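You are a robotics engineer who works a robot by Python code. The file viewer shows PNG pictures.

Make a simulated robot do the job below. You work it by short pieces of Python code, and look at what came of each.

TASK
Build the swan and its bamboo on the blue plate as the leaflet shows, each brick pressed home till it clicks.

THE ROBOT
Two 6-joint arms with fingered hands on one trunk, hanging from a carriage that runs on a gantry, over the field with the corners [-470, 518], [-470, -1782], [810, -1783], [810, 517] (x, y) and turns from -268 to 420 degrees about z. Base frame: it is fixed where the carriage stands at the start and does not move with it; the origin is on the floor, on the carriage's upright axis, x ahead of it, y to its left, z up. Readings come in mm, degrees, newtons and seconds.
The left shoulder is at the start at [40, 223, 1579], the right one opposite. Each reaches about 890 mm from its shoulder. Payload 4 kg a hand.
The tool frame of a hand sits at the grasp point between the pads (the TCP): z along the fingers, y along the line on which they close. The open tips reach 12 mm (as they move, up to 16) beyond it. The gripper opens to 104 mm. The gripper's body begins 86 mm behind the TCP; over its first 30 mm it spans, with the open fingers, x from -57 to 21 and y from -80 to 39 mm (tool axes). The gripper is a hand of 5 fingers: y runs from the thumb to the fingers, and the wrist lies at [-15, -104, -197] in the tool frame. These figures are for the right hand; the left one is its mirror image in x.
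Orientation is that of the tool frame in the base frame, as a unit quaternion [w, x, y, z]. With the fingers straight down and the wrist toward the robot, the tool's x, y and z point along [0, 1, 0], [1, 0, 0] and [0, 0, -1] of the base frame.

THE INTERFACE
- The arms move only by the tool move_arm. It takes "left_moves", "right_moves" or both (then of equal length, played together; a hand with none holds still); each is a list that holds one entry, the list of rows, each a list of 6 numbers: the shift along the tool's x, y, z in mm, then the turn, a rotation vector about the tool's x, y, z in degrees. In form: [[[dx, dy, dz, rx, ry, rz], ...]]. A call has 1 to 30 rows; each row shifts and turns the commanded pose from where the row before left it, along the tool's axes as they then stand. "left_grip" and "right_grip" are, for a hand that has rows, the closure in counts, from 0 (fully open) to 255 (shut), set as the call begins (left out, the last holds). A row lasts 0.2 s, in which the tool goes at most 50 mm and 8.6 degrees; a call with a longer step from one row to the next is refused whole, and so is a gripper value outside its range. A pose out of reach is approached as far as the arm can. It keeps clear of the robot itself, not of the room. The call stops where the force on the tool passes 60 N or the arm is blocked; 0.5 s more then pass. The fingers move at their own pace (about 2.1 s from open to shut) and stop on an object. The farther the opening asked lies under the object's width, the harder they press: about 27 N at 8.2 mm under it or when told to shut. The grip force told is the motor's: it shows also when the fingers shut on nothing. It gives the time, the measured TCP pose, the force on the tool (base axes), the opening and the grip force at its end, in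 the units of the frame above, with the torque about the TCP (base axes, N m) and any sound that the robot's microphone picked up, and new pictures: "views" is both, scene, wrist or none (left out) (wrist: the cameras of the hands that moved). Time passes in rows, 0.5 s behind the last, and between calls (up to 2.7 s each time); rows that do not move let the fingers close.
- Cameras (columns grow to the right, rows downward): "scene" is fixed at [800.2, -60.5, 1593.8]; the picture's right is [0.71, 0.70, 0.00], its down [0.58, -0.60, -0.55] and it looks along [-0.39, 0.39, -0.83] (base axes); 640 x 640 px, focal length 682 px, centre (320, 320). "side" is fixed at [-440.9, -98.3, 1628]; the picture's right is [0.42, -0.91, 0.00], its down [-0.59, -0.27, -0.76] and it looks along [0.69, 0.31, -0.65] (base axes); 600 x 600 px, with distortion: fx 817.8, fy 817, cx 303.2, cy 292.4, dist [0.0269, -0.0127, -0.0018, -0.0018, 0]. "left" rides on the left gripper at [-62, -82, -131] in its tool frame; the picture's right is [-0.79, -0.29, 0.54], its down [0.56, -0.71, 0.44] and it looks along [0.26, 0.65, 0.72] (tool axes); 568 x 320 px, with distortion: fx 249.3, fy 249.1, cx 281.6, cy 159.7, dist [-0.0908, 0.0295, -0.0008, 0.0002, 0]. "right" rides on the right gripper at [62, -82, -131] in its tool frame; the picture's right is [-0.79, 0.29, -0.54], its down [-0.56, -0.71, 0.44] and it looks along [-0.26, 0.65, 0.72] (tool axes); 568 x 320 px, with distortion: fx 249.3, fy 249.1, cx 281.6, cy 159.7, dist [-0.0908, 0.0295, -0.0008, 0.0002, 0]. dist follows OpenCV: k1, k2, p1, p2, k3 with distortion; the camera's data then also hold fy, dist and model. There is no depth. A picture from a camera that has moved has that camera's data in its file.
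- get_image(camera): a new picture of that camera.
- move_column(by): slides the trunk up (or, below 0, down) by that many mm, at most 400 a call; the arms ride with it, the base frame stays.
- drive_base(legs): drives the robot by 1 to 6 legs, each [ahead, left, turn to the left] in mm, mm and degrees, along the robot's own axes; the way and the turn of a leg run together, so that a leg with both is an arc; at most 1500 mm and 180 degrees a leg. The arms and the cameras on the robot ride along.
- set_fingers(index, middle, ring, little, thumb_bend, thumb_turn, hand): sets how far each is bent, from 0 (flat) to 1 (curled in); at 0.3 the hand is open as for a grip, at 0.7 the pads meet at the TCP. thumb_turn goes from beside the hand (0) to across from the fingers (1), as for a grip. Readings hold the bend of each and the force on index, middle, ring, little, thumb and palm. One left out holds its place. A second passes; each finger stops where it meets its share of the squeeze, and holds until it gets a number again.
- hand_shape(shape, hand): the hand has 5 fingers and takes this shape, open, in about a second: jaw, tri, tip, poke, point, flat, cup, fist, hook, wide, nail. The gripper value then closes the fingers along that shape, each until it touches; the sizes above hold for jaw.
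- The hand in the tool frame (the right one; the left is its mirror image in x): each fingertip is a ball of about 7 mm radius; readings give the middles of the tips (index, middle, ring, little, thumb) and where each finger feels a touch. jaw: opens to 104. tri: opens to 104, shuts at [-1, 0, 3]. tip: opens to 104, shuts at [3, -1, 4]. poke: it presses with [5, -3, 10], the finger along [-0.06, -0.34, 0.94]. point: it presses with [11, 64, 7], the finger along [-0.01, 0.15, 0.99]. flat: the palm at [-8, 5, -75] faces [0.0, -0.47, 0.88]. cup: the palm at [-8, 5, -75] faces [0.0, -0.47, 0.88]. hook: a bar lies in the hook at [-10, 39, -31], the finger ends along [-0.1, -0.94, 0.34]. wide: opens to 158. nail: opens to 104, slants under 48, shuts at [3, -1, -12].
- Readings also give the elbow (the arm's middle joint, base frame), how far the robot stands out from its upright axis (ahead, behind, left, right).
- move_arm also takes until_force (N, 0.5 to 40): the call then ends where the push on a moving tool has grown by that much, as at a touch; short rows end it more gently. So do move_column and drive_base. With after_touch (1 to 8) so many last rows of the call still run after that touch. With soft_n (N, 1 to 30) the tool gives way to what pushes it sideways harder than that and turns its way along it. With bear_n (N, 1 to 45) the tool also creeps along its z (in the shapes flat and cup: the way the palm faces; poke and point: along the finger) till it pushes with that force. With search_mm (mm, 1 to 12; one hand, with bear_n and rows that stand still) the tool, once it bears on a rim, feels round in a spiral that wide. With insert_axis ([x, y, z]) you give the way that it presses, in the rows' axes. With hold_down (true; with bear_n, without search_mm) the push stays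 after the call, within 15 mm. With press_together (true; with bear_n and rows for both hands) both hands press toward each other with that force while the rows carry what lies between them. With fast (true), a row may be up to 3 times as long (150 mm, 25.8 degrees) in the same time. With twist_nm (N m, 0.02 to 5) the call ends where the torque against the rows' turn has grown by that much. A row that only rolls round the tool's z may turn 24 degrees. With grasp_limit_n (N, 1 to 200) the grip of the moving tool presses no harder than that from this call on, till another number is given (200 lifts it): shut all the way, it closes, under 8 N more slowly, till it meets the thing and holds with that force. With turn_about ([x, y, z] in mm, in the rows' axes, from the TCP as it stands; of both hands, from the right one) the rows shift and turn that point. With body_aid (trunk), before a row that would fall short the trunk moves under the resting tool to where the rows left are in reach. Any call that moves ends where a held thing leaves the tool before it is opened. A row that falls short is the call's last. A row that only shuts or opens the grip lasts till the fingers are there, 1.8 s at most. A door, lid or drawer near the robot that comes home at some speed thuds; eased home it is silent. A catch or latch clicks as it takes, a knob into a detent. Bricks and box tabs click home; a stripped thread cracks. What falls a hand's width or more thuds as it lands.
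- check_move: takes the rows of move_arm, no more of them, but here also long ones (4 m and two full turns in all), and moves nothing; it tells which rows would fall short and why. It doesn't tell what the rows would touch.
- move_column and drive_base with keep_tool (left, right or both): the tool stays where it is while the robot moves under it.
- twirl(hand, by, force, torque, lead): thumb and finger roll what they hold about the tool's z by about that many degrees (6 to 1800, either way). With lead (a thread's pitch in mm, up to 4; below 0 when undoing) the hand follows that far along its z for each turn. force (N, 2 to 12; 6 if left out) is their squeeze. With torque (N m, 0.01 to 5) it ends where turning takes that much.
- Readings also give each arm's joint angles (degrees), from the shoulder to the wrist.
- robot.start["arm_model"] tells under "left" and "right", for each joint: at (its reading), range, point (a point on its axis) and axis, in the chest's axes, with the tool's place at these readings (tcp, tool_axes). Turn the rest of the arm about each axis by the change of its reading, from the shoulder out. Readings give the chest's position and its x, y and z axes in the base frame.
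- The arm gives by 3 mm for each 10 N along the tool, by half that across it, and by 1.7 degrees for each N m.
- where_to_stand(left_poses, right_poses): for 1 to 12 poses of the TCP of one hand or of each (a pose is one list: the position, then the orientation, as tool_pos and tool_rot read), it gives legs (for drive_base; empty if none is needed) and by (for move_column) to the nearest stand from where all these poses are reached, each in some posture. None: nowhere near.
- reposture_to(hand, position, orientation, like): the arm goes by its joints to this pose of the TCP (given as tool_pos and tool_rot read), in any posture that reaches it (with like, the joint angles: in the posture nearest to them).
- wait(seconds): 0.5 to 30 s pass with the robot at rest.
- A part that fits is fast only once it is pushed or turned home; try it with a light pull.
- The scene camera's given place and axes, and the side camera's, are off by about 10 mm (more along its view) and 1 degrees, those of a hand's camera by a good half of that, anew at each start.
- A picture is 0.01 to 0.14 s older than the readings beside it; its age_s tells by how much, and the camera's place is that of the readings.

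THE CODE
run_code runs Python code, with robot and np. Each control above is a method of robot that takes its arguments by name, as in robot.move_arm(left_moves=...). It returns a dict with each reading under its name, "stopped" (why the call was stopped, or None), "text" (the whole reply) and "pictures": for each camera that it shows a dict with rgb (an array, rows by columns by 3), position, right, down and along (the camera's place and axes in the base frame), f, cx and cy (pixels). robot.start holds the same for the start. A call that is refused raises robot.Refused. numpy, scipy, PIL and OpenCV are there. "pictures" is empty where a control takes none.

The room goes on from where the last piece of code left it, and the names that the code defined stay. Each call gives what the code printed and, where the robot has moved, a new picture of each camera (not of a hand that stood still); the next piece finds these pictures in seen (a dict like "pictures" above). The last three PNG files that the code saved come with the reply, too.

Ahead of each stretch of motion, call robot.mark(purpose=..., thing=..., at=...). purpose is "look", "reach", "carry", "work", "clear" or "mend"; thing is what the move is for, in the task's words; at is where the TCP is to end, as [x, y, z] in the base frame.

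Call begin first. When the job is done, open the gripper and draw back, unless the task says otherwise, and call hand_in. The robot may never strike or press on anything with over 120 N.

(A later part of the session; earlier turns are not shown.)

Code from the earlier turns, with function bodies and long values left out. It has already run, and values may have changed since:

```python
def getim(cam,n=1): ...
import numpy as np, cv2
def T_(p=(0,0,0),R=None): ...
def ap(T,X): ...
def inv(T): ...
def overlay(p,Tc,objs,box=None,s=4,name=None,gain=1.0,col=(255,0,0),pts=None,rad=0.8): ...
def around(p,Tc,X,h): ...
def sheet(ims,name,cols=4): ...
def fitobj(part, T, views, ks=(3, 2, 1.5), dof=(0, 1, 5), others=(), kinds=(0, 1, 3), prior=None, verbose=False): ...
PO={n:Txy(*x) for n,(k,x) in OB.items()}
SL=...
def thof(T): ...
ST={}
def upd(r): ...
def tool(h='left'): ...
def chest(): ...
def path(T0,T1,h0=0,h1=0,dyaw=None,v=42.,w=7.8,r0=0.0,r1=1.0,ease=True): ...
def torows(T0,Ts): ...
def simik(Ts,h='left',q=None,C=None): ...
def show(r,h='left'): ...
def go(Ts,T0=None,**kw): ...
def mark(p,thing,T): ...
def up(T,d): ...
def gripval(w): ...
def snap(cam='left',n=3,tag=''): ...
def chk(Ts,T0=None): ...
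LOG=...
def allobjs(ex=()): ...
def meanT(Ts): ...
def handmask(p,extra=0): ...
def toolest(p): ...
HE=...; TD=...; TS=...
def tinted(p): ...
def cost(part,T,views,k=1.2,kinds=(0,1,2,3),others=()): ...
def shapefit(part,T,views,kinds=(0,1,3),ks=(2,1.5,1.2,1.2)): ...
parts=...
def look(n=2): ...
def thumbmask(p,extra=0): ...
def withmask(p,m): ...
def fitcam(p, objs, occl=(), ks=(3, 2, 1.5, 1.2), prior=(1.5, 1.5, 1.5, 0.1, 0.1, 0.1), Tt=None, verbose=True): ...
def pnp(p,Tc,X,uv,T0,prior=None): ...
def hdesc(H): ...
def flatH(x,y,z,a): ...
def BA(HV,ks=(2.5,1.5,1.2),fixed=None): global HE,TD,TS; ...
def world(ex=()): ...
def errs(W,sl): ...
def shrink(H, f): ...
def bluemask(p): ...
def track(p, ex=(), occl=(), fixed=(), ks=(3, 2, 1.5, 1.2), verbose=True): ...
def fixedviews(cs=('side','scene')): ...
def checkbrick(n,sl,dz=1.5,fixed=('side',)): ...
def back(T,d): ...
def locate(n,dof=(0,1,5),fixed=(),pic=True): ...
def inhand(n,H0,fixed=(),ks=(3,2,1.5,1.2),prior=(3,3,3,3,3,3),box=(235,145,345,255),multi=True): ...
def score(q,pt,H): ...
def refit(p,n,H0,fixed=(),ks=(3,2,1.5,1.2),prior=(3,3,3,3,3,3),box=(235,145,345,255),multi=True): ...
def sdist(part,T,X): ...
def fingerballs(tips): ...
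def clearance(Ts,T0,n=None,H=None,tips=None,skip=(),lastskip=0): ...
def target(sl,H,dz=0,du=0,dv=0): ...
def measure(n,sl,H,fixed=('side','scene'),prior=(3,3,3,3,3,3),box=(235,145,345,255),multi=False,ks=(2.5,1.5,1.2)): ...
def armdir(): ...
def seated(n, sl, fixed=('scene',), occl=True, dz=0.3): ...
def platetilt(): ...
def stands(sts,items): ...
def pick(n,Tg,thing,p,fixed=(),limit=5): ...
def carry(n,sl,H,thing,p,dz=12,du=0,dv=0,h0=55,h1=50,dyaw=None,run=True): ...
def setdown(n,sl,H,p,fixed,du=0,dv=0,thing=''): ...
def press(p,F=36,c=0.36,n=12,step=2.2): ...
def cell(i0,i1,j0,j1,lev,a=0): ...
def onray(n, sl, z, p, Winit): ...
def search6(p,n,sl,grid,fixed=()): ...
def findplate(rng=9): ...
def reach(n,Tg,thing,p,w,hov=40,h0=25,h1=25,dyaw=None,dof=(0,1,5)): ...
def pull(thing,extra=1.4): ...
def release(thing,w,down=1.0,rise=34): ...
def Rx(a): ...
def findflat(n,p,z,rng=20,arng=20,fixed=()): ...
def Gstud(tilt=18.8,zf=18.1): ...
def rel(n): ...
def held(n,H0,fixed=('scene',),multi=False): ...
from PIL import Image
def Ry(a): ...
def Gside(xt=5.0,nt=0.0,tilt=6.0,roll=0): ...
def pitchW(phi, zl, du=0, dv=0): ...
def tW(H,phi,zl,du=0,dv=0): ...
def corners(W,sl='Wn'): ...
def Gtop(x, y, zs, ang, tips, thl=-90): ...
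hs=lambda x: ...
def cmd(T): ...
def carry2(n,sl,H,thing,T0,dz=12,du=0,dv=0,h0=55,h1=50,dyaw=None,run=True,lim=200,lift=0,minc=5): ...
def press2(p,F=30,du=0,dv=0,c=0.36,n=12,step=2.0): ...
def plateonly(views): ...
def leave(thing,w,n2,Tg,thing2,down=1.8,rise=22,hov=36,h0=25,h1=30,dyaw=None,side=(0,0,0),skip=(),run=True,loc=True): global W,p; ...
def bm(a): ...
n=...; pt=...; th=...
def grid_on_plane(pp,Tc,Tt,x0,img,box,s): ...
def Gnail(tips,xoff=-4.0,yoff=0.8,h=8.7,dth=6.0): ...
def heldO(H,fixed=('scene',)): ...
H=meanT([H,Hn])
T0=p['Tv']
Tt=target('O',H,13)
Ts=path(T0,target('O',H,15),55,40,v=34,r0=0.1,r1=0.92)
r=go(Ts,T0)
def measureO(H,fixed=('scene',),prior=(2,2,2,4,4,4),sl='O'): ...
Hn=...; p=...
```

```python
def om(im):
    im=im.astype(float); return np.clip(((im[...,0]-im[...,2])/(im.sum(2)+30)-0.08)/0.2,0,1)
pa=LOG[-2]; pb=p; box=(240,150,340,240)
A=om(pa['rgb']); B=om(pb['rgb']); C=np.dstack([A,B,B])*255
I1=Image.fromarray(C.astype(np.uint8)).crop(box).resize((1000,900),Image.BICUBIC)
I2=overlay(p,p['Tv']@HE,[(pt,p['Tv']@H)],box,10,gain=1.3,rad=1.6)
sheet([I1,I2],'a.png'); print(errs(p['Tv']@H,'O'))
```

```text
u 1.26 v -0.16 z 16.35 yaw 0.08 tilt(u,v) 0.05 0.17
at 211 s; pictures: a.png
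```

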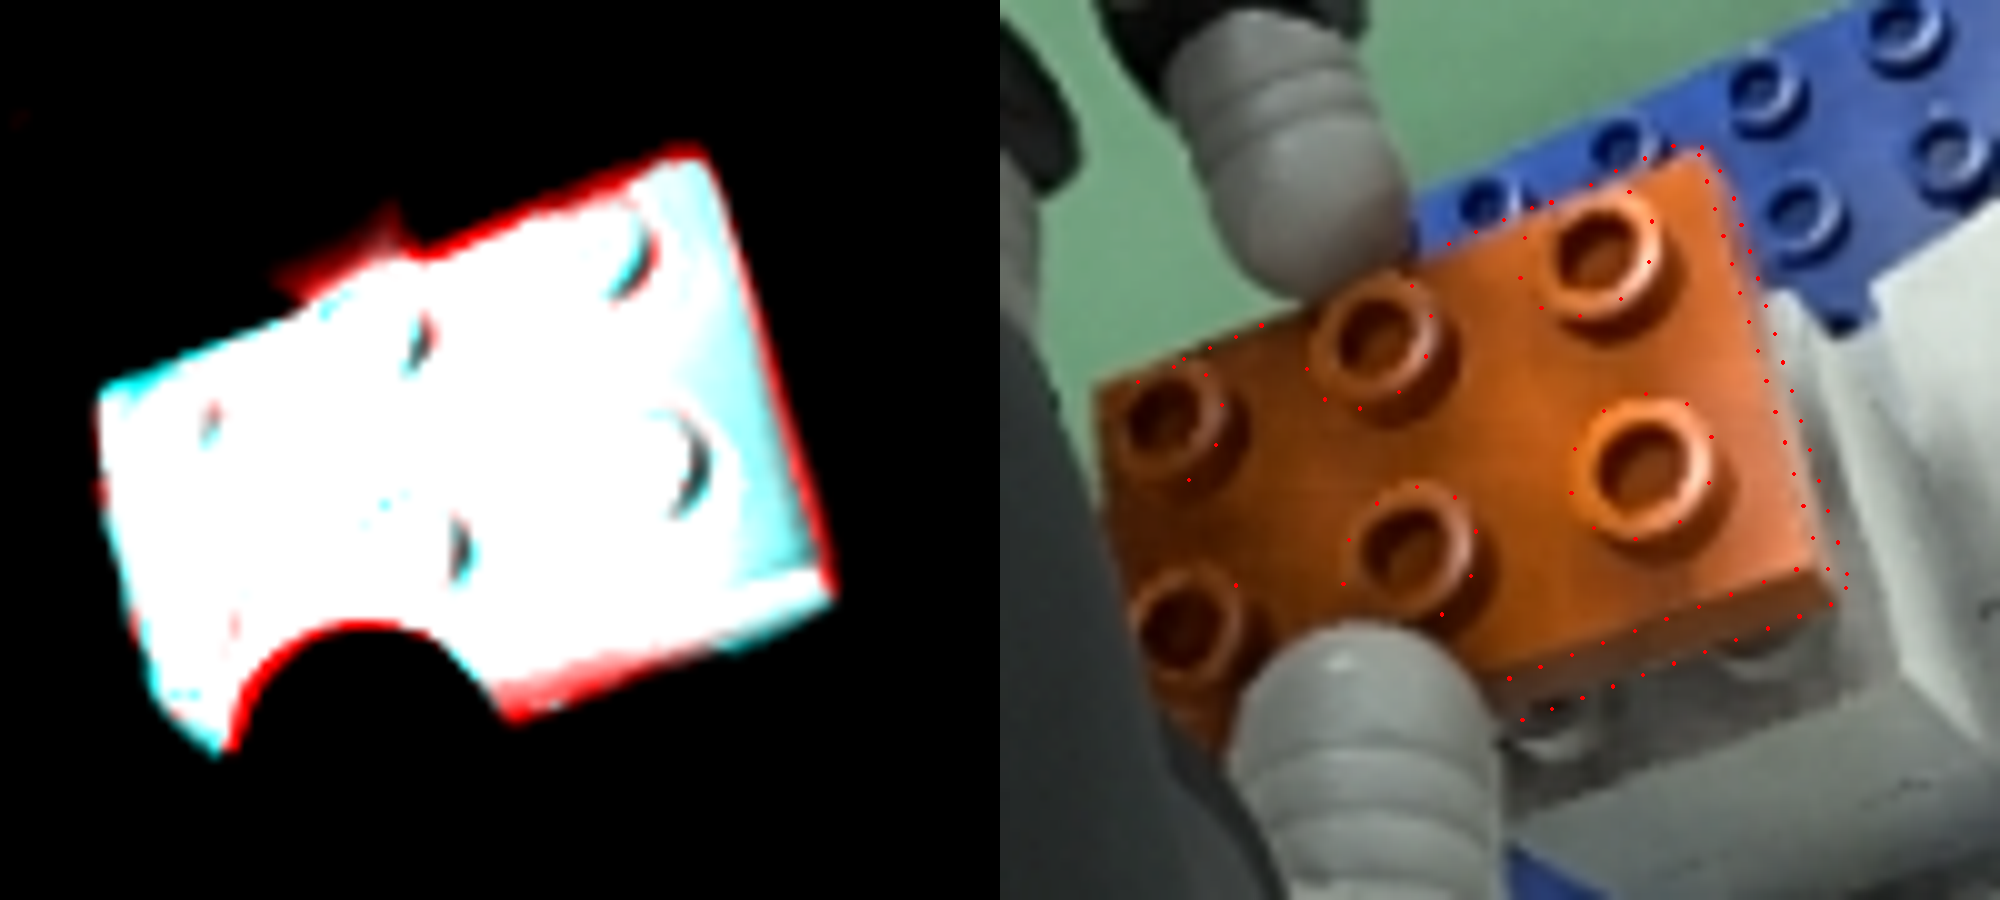

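```python
H=meanT([H,Hn]); T0=p['Tv']
go(path(T0,target('O',H,7.5),v=3.0,ease=False),T0)
p,Hn,W=measureO(H,fixed=(),prior=(1,1,1,2,2,2)); print(errs(p['Tv']@H,'O'))
overlay(p,p['Tv']@HE,[(pt,W)]+world((n,)),(240,150,360,270),9,gain=1.3,rad=1.6,name='b.png')
```

```text
t 212.3 stop:None pos [443.4 239.2 839.7] th 124.03 z-axis [  6.36   4.22 -56.79] F [0.0, 0.6, -1.0] M [0.01, 0.0, 0.01] w 24.2 gf 5.2 ff [4.2, 0.1, 0.0, 0.0, 4.2, 0.0]
   extra {'left_touch': [[-3.5, 14.7, -5.2], None, None, None, [1.4, -17.9, -6.4]], "left joints allow a turn about the tool's z of": [280.0, -50.0]}
  track tool [ 0.74  0.83  1.18  0.01 -0.03  0.  ] plate [-0.   -0.    0.04] rms 0.28 n 1810 [479.97 271.6 ] 25.24
  d [-0.09  0.1  -0.32 -0.62 -0.2  -0.89] sd [0.29 0.29 0.54 0.73 0.73 0.47] rms 0.27 [(105, 109)]
  u -0.50 v 1.79 z 7.23 yaw -0.57 tilt(u,v) 0.09 0.82 | pos [-5.34 -1.56 -0.1 ] tilt(x,y) [ 7.93 -0.69] yaw 9.46
u -0.46 v 1.66 z 7.55 yaw 0.33 tilt(u,v) -0.00 0.17
at 212 s; pictures: scene, left, side, a.png, b.png
```

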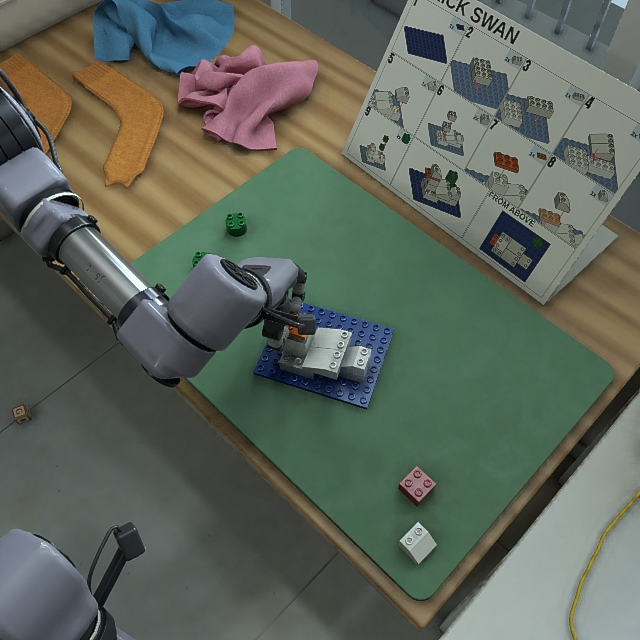

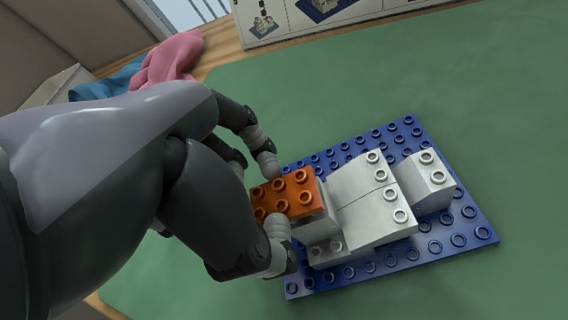

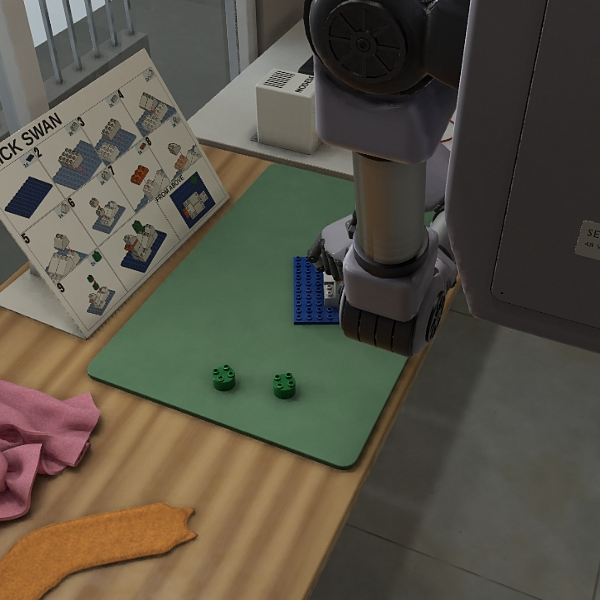

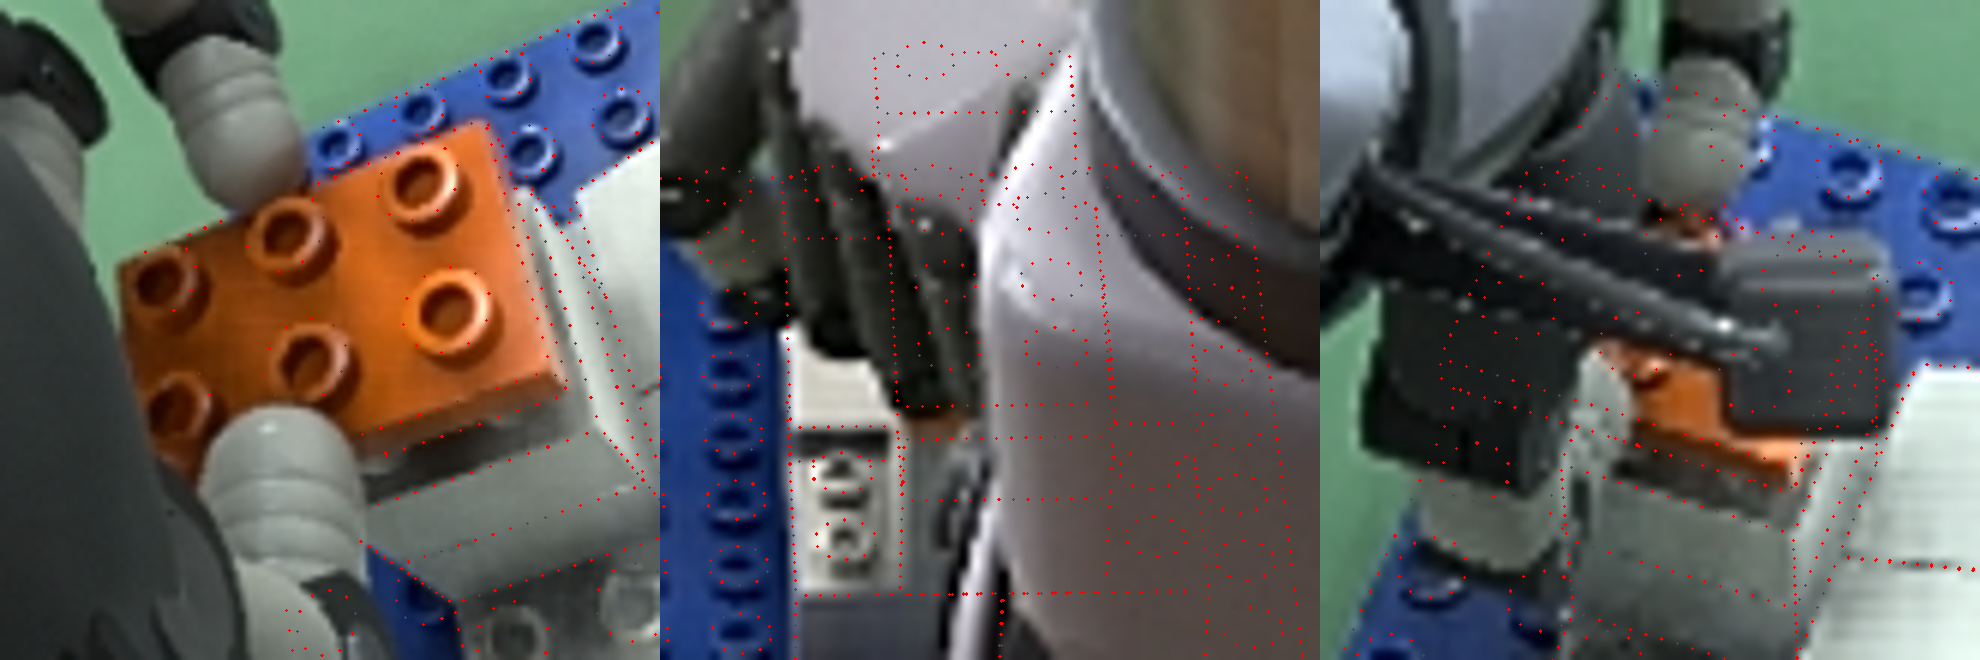

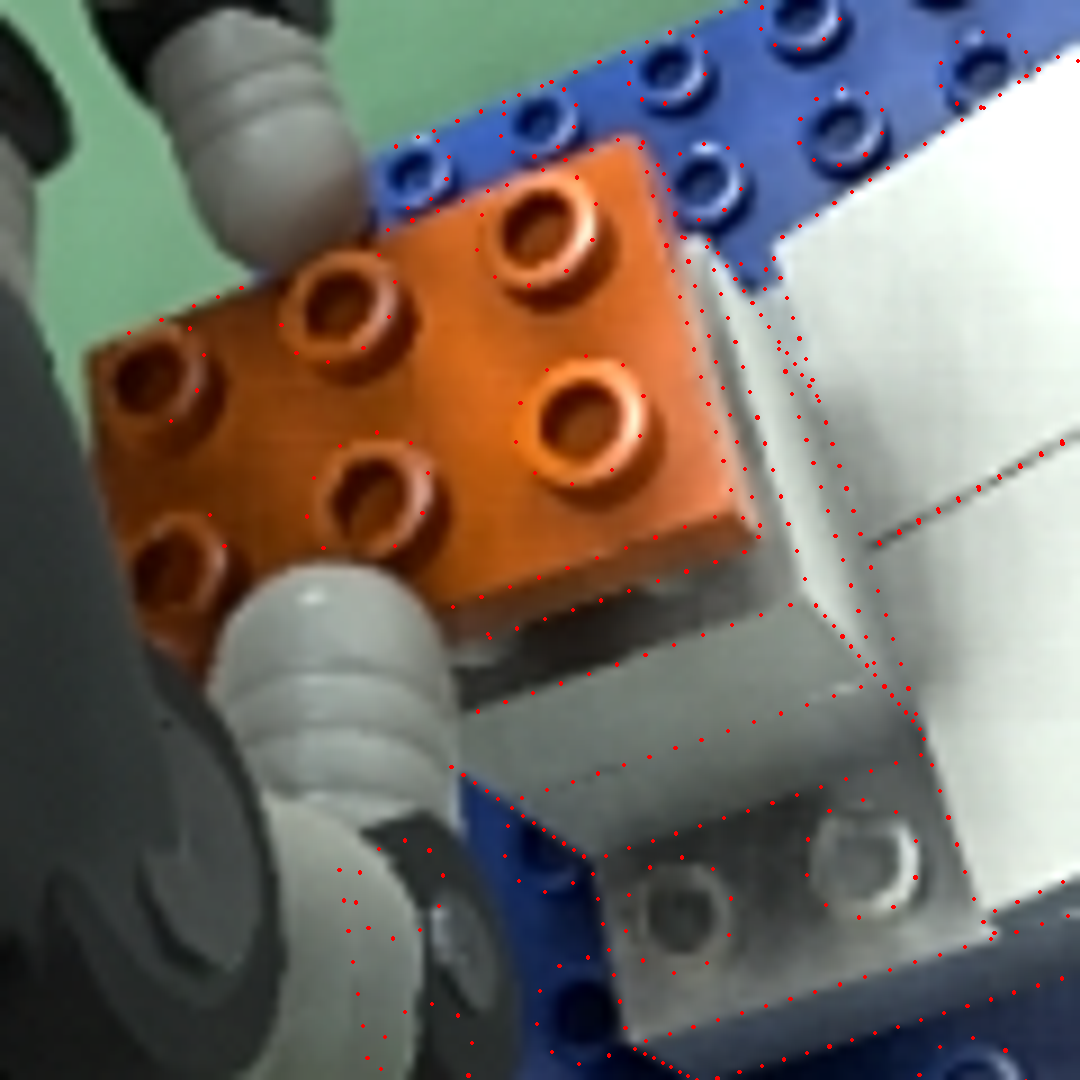

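```python
H=meanT([H,Hn,Hn]); T0=p['Tv']; mark('work',th,target('O',H))
r=go([target('O',H,z) for z in (6.6,6,5.2,4.4,3.6,2.8,2.2)],T0,until_force=2.2); print(ST['left_fingertips'])
p,Hn,W=measureO(H,fixed=(),prior=(1,1,1.5,4,4,2)); print(errs(p['Tv']@H,'O'))
overlay(p,p['Tv']@HE,[(pt,W)]+world((n,)),(240,150,360,270),9,gain=1.3,rad=1.6,name='b.png')
```

```text
t 214.1 stop:stopped in row 6 (left hand): the force on the tool changed by as much as was asked; the commanded pose now lies on the row's line, as far along as the tool got pos [445.7 236.7 837. ] th 124.07 z-axis [  6.49   4.97 -56.71] F [-0.4, -0.2, 0.4] M [0.0, 0.02, -0.01] w 24.5 gf 4.6 ff [4.5, 0.1, 0.0, 0.0, 4.6, 0.1]
   extra {'left_touch': [[-2.7, 14.7, -4.8], None, None, None, [1.3, -16.5, -5.6]], "left joints allow a turn about the tool's z of": [290.0, -50.0], 'stopped in row 6 (left hand)': "the force on the tool changed by as much as was asked; the commanded pose now lies on the row's line, as far along as the tool got"}
[[-8.0, 17.8, -11.7], [10.0, -3.4, -56.1], [27.2, -5.1, -63.7], [42.7, -7.3, -70.4], [0.0, -21.8, -12.9]]
  track tool [ 0.88  1.4   0.47  0.01 -0.04  0.01] plate [-0.01 -0.01 -0.  ] rms 0.28 n 1799 [479.96 271.59] 25.24
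  d [ 0.38 -0.37  0.53 -0.74  1.31  0.52] sd [0.42 0.41 0.75 0.89 0.95 0.57] rms 0.43 [(110, 111)]
  u 1.02 v -1.01 z 4.25 yaw 0.23 tilt(u,v) 1.27 0.10 | pos [-5.55 -2.11 -0.72] tilt(x,y) [ 9.36 -0.37] yaw 8.68
u 0.83 v -0.51 z 3.71 yaw -0.29 tilt(u,v) -0.23 -0.02
at 214 s; pictures: scene, left, side, a.png, b.png
```

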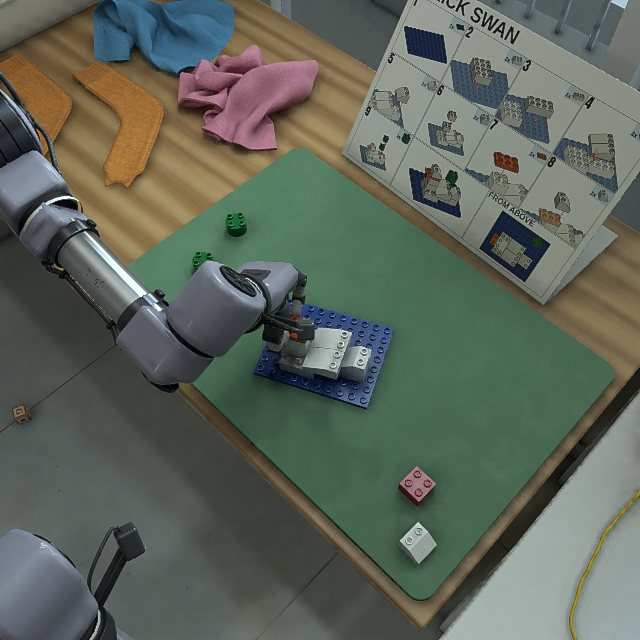

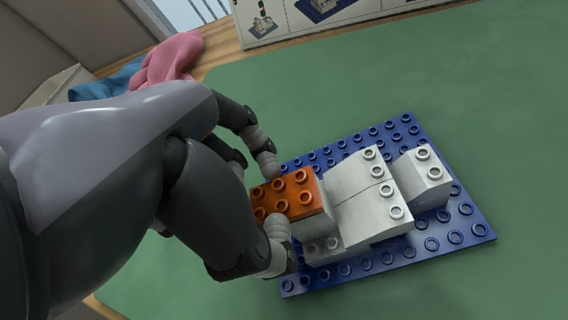

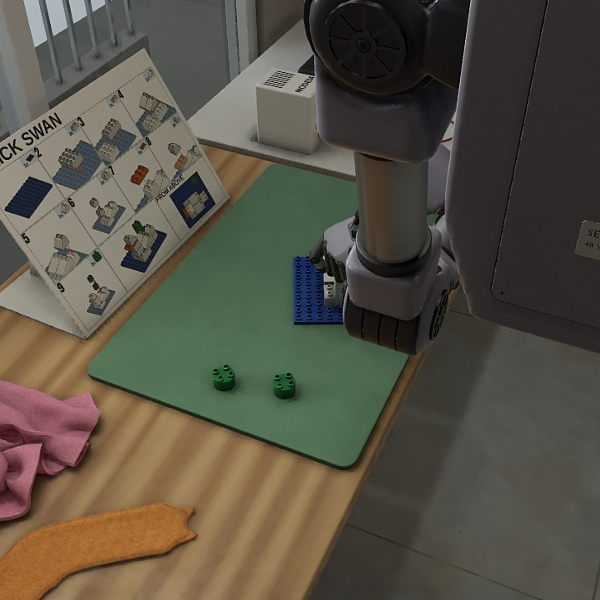

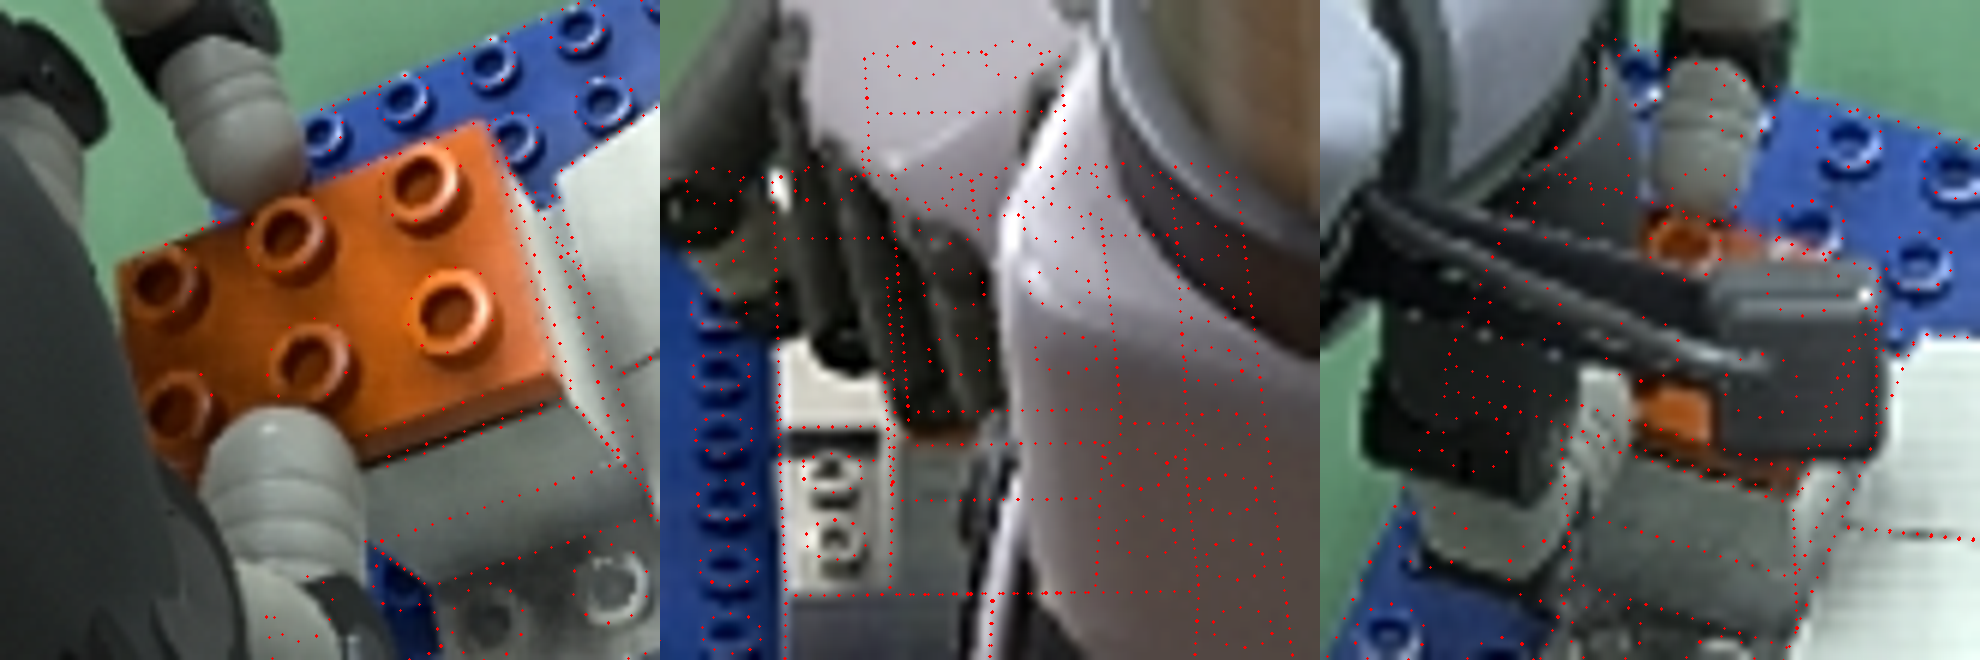

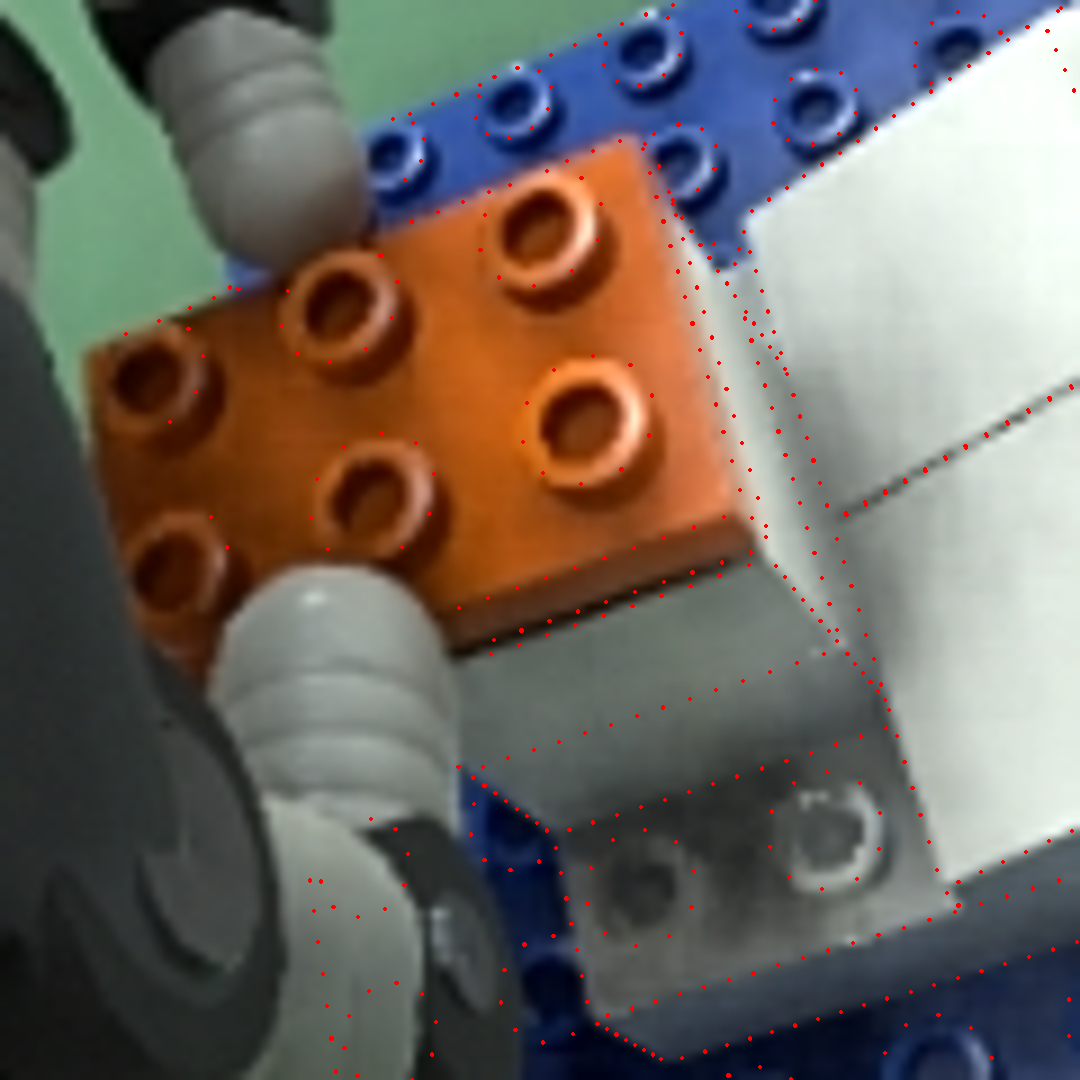

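```python
T0=p['Tv']
r=go([target('O',H,z) for z in (3.7,3.0,2.3,1.8)],T0); print(ST['left_fingertips'])
p,Hn,W=measureO(H,fixed=(),prior=(1,1,1.5,4,4,2)); print(errs(p['Tv']@H,'O'))
overlay(p,p['Tv']@HE,[(pt,W)]+world((n,)),(240,150,360,270),9,gain=1.3,rad=1.6,name='b.png')
```

```text
t 215.0 stop:None pos [445.1 237.4 837.4] th 124.69 z-axis [  6.06   4.77 -56.78] F [-1.4, -1.8, 3.1] M [0.03, 0.02, -0.01] w 24.7 gf 4.7 ff [5.0, 0.0, 0.1, 0.0, 5.2, 0.0]
   extra {'left_touch': [[-3.3, 15.3, -5.2], None, None, None, [1.5, -17.0, -6.0]], "left joints allow a turn about the tool's z of": [290.0, -50.0]}
[[-8.0, 17.8, -11.7], [10.0, -3.4, -56.1], [27.2, -5.1, -63.7], [42.7, -7.3, -70.4], [0.0, -21.8, -12.9]]
  track tool [ 0.3   0.88  0.2   0.   -0.02  0.02] plate [ 0.    0.03 -0.05] rms 0.28 n 1834 [479.97 271.62] 25.19
  d [ 0.82 -0.28  0.67  0.77 -0.24  0.19] sd [0.43 0.42 0.78 0.82 0.81 0.47] rms 0.37 [(112, 113)]
  u 0.53 v -1.00 z 4.09 yaw 0.40 tilt(u,v) -0.38 -0.48 | pos [-5.96 -2.29 -0.81] tilt(x,y) [7.24 0.01] yaw 8.95
u -0.10 v -0.39 z 3.42 yaw 0.21 tilt(u,v) 0.17 0.11
at 215 s; pictures: scene, side, a.png, b.png
```

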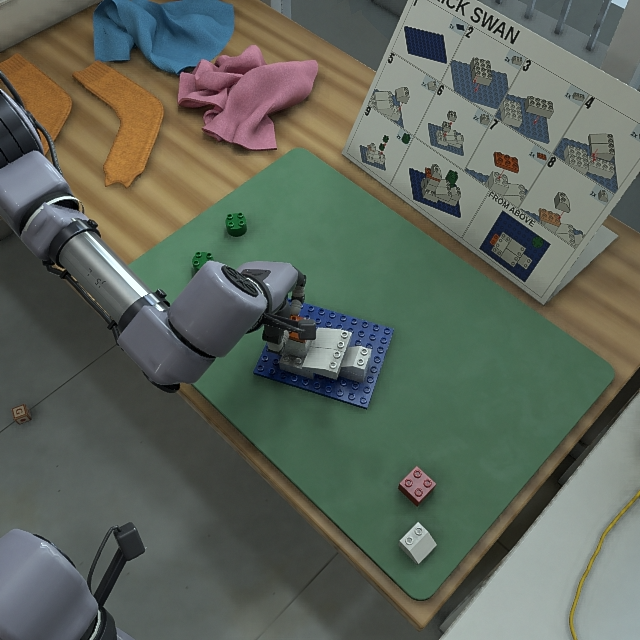

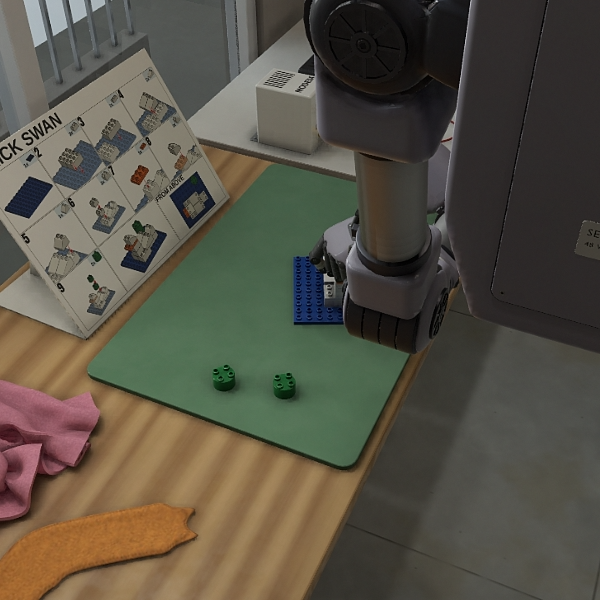

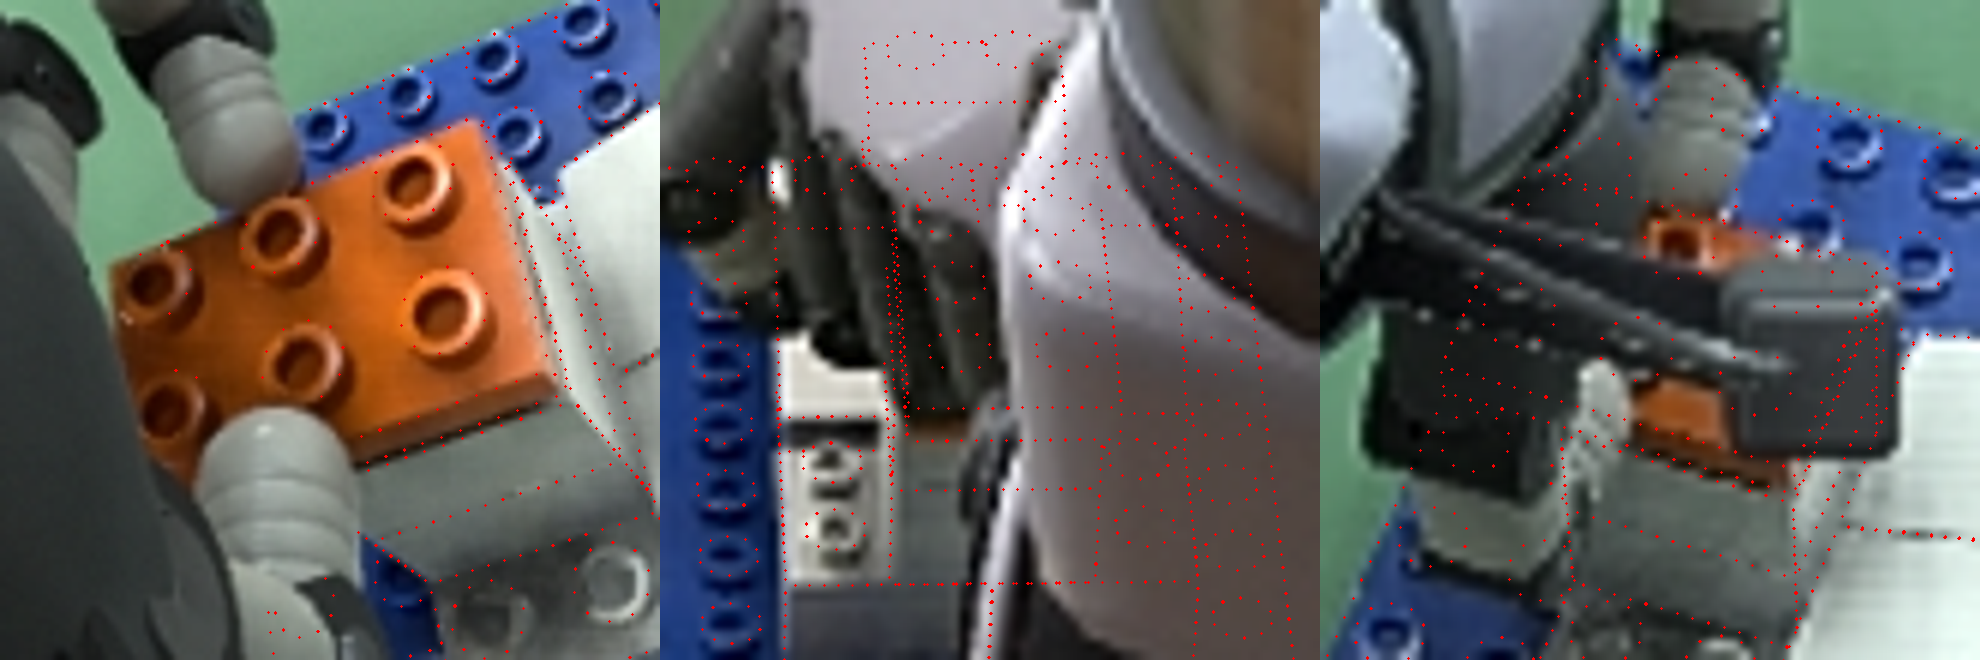

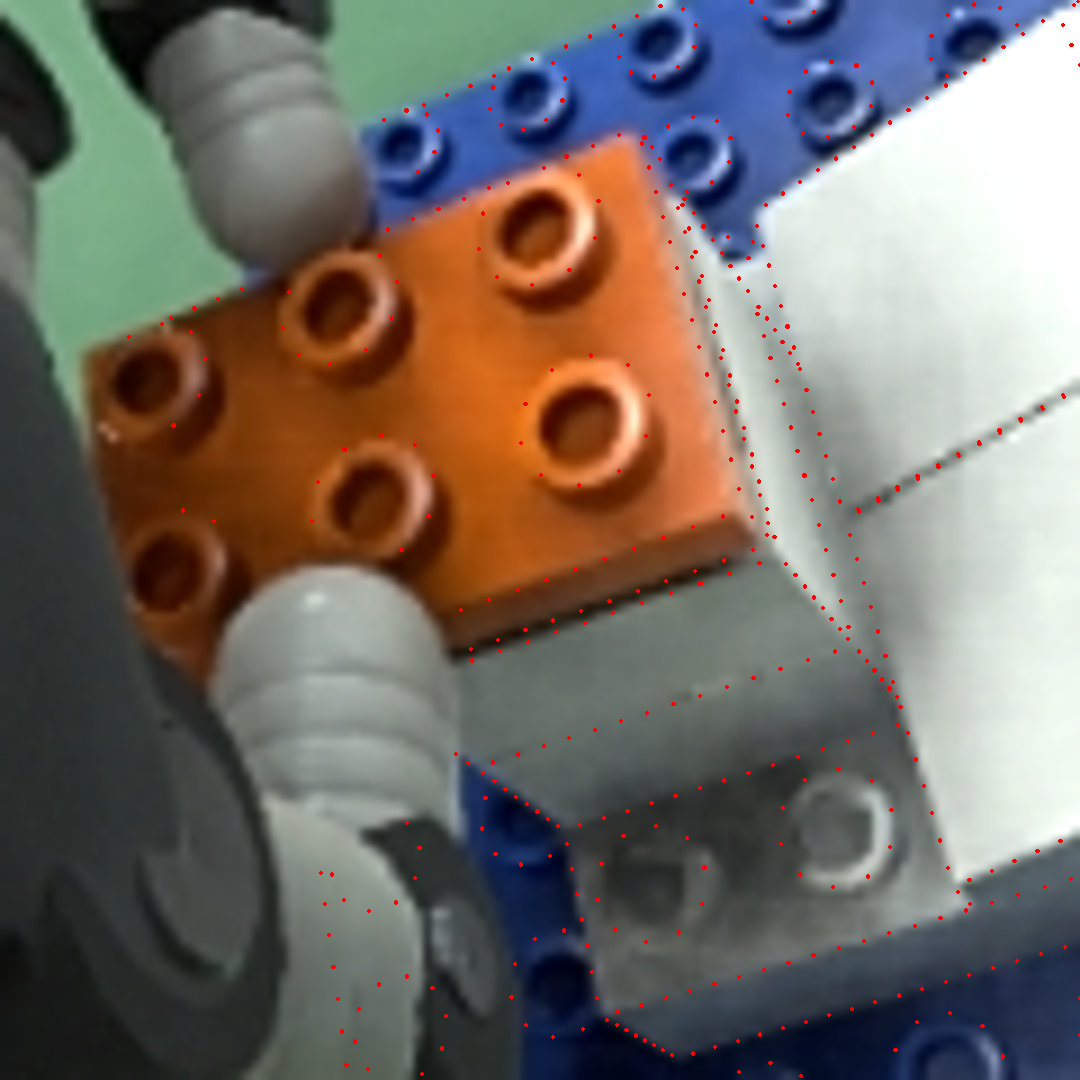

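```python
sc=getim('scene',8); sd=getim('side',8)
WA=PO['plate']@T_((-0.2,-0.2,3.2))@SL['O']; WB=PO['plate']@T_((0.9,-1.4,4.5))@SL['O']
N2w=(parts['b22'],PO['plate']@SL['N2'])
ims=[]
for Wx in (WA,WB):
    ims.append(overlay(sc,TS,[(pt,Wx),N2w],(282,325,314,353),30,gain=1.5,rad=2.5))
for Wx in (WA,WB):
    ims.append(overlay(sd,TD,[(pt,Wx),N2w],(322,262,354,290),30,gain=1.8,rad=2.5))
S=Image.new('RGB',(1920,1680))
for k,I in enumerate(ims): S.paste(I,((k%2)*960,(k//2)*840))
S.save('b.png')
```

```text
at 215 s; pictures: b.png
```

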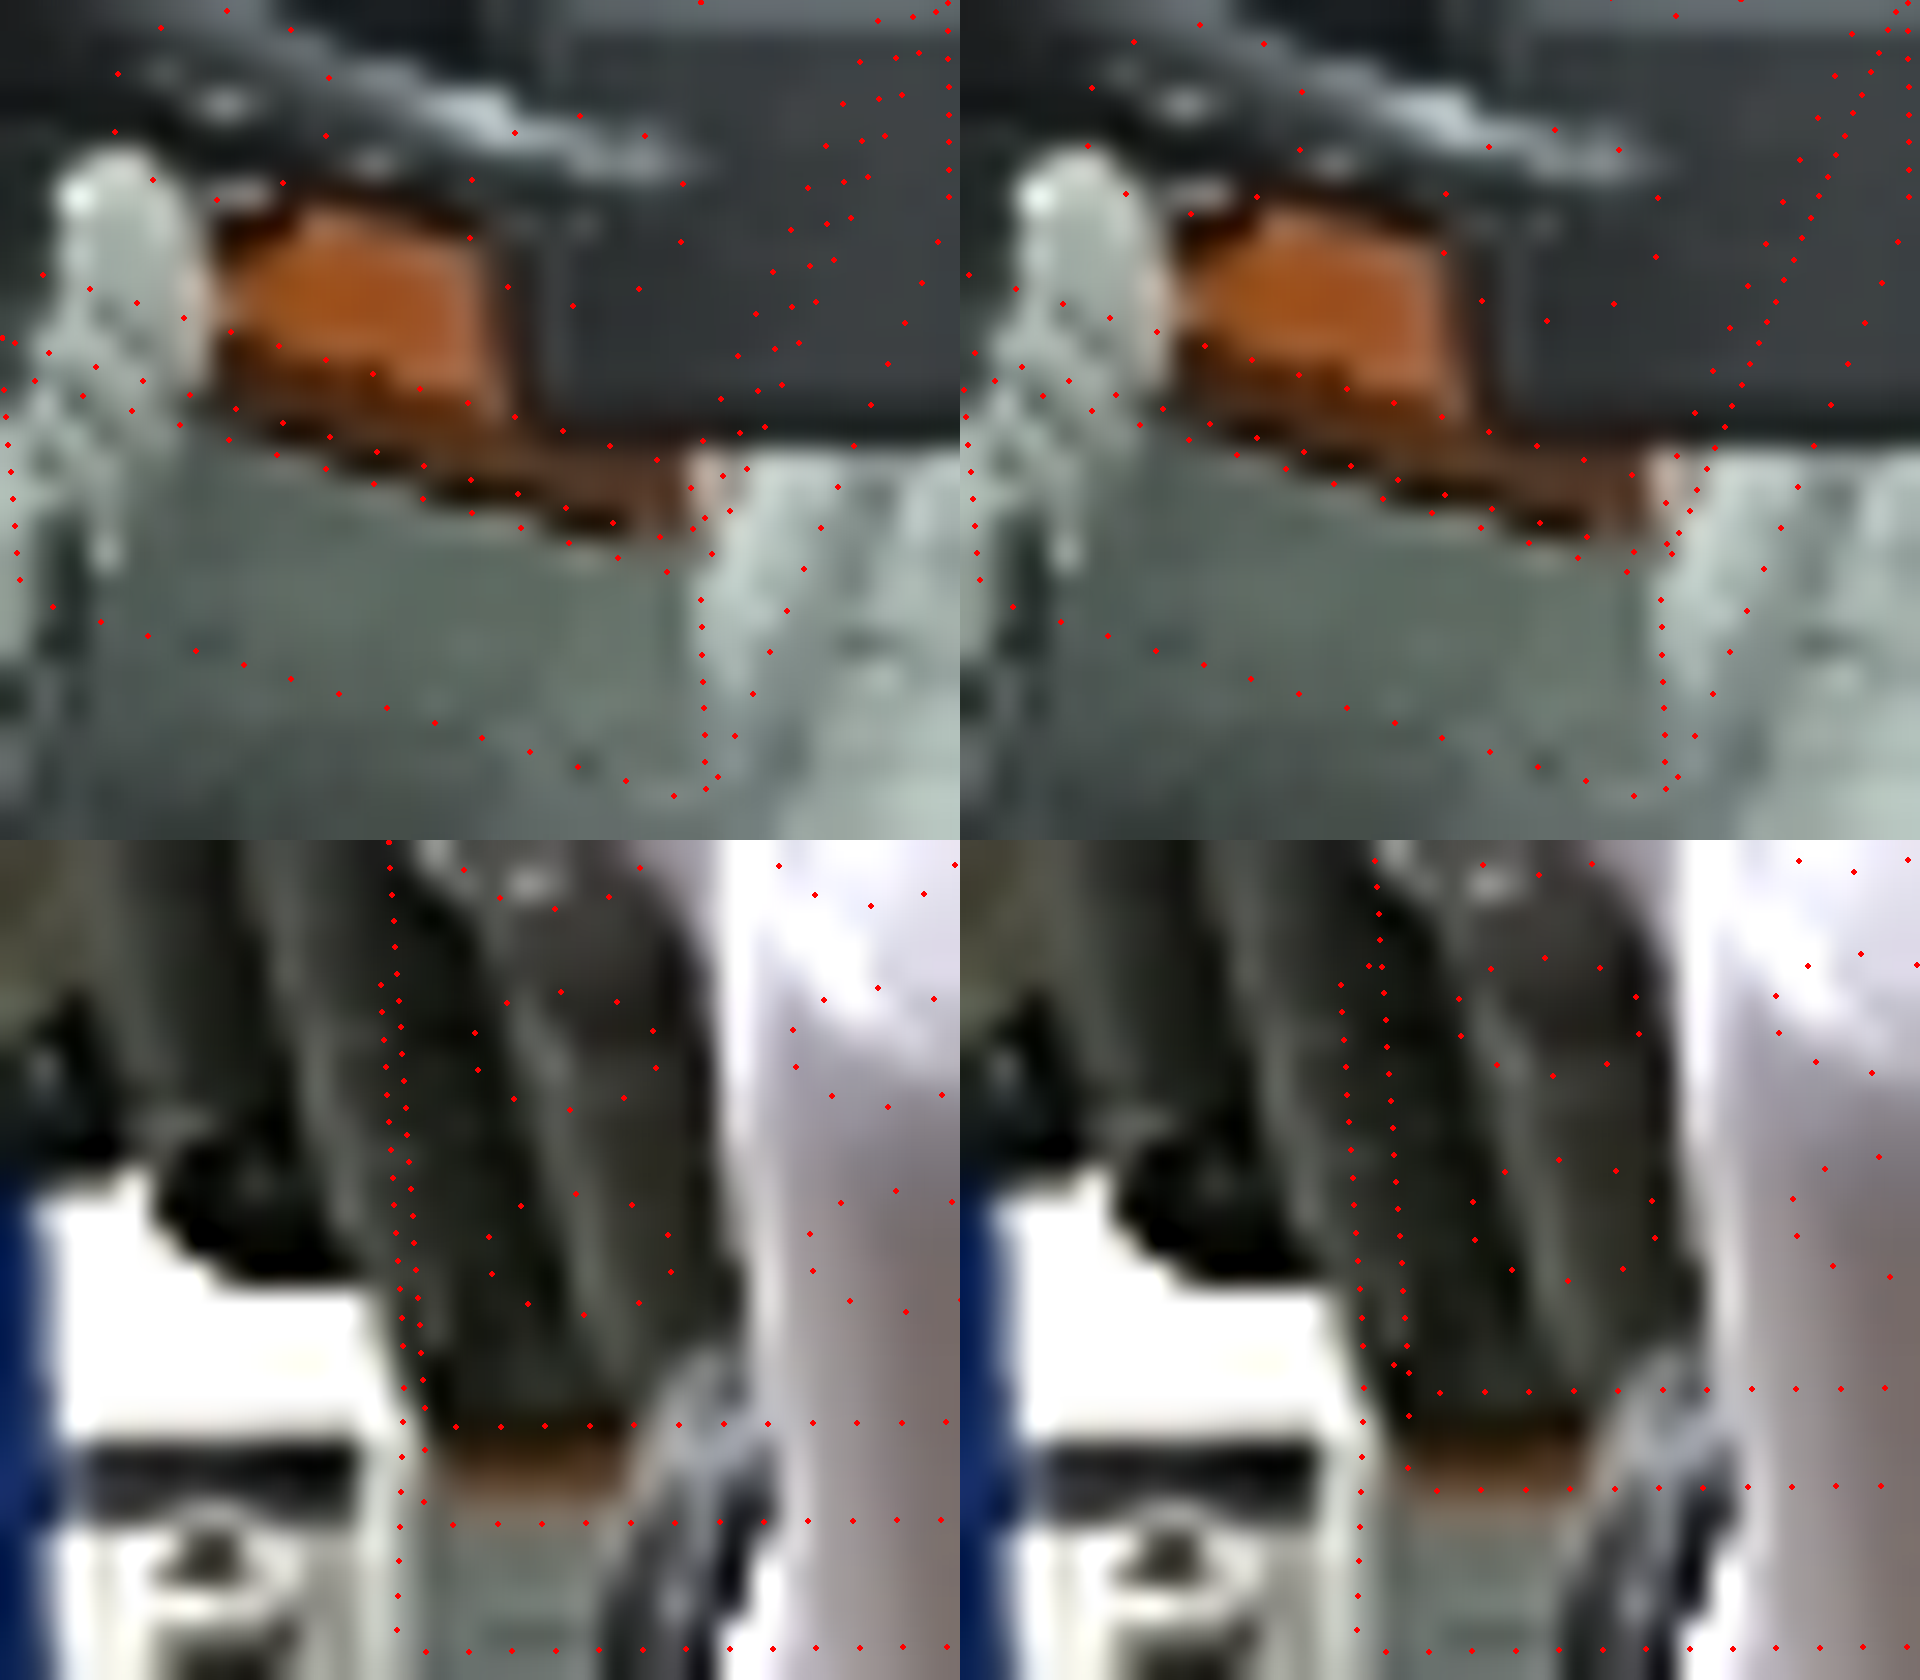

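```python
T0=tool(); mark('work',th,up(T0,20))
go([up(T0,0.3),up(T0,0.6),up(T0,1),up(T0,6),up(T0,18),up(T0,30)],T0,left_grip=gripval(40),grasp_limit_n=200); print(ST['left_fingertips'])
r=upd(robot.hand_shape(shape='tri',hand='left')); show(r)
def flatfit(sl,dz,fixed=('scene',),prior=(2,2,2,3,3,3)):
    p=look(); fv=fixedviews(); track(p,ex=(n,),occl=[(pt,inv(p['Tt'])@PO['plate']@SL[sl])],fixed=fv); wo=world((n,))
    q=withmask(p,thumbmask(p)); vs=[(q,p['Tv']@HE)]+[v for v,c in zip(fv,('side','scene')) if c in fixed]
    W=fitobj(pt,up(PO['plate']@SL[sl],dz),vs,ks=(2.5,1.5,1.2),dof=range(6),prior=prior,verbose=True); print(' ',errs(W,sl))
    sheet([overlay(q,vs[0][1],[(pt,W)]+wo,around(q,vs[0][1],W[:3,3],55),6,gain=1.3,rad=1.1)]+[overlay(a,b,[(pt,W)]+wo,around(a,b,W[:3,3],33),10,gain=1.4,rad=1.1) for a,b in fv],'a.png')
    return p,W
p,W=flatfit('O',3.3,fixed=())
```

```text
t 217.5 stop:None pos [445.4 238.5 864.8] th 124.54 z-axis [  6.06   4.76 -56.78] F [-0.6, -0.6, -0.7] M [0.0, -0.02, -0.01] w 39.5 gf 0.0 ff [0.0, 0.0, 0.0, 0.0, 0.1, 0.0]
   extra {"left joints allow a turn about the tool's z of": [260.0, -30.0]}
[[-8.8, 26.9, -10.5], [9.5, -4.1, -48.0], [26.1, -7.4, -55.6], [42.0, -9.9, -62.2], [-1.2, -28.0, -13.0]]
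t 218.4 stop:None pos [445.4 238.6 864.6] th 124.69 z-axis [  6.06   4.77 -56.78] F [-0.1, 0.0, 0.7] M [0.02, 0.02, 0.01] w 95.4 gf 0.1 ff [0.0, 0.1, 0.0, 0.0, 0.0, 0.0]
  track tool [ 0.16  0.43  0.6  -0.01 -0.11  0.01] plate [ 0.   -0.43  0.25] rms 0.27 n 1818 [479.97 271.19] 25.44
  d [ 0.96 -0.24  1.24  0.55 -5.36  0.86] sd [0.49 0.36 0.94 0.72 0.81 0.43] rms 0.39 [(154, 168)]
  u 0.77 v -0.63 z 4.54 yaw 0.94 tilt(u,v) -5.08 1.76
at 218 s; pictures: scene, left, side, a.png
```

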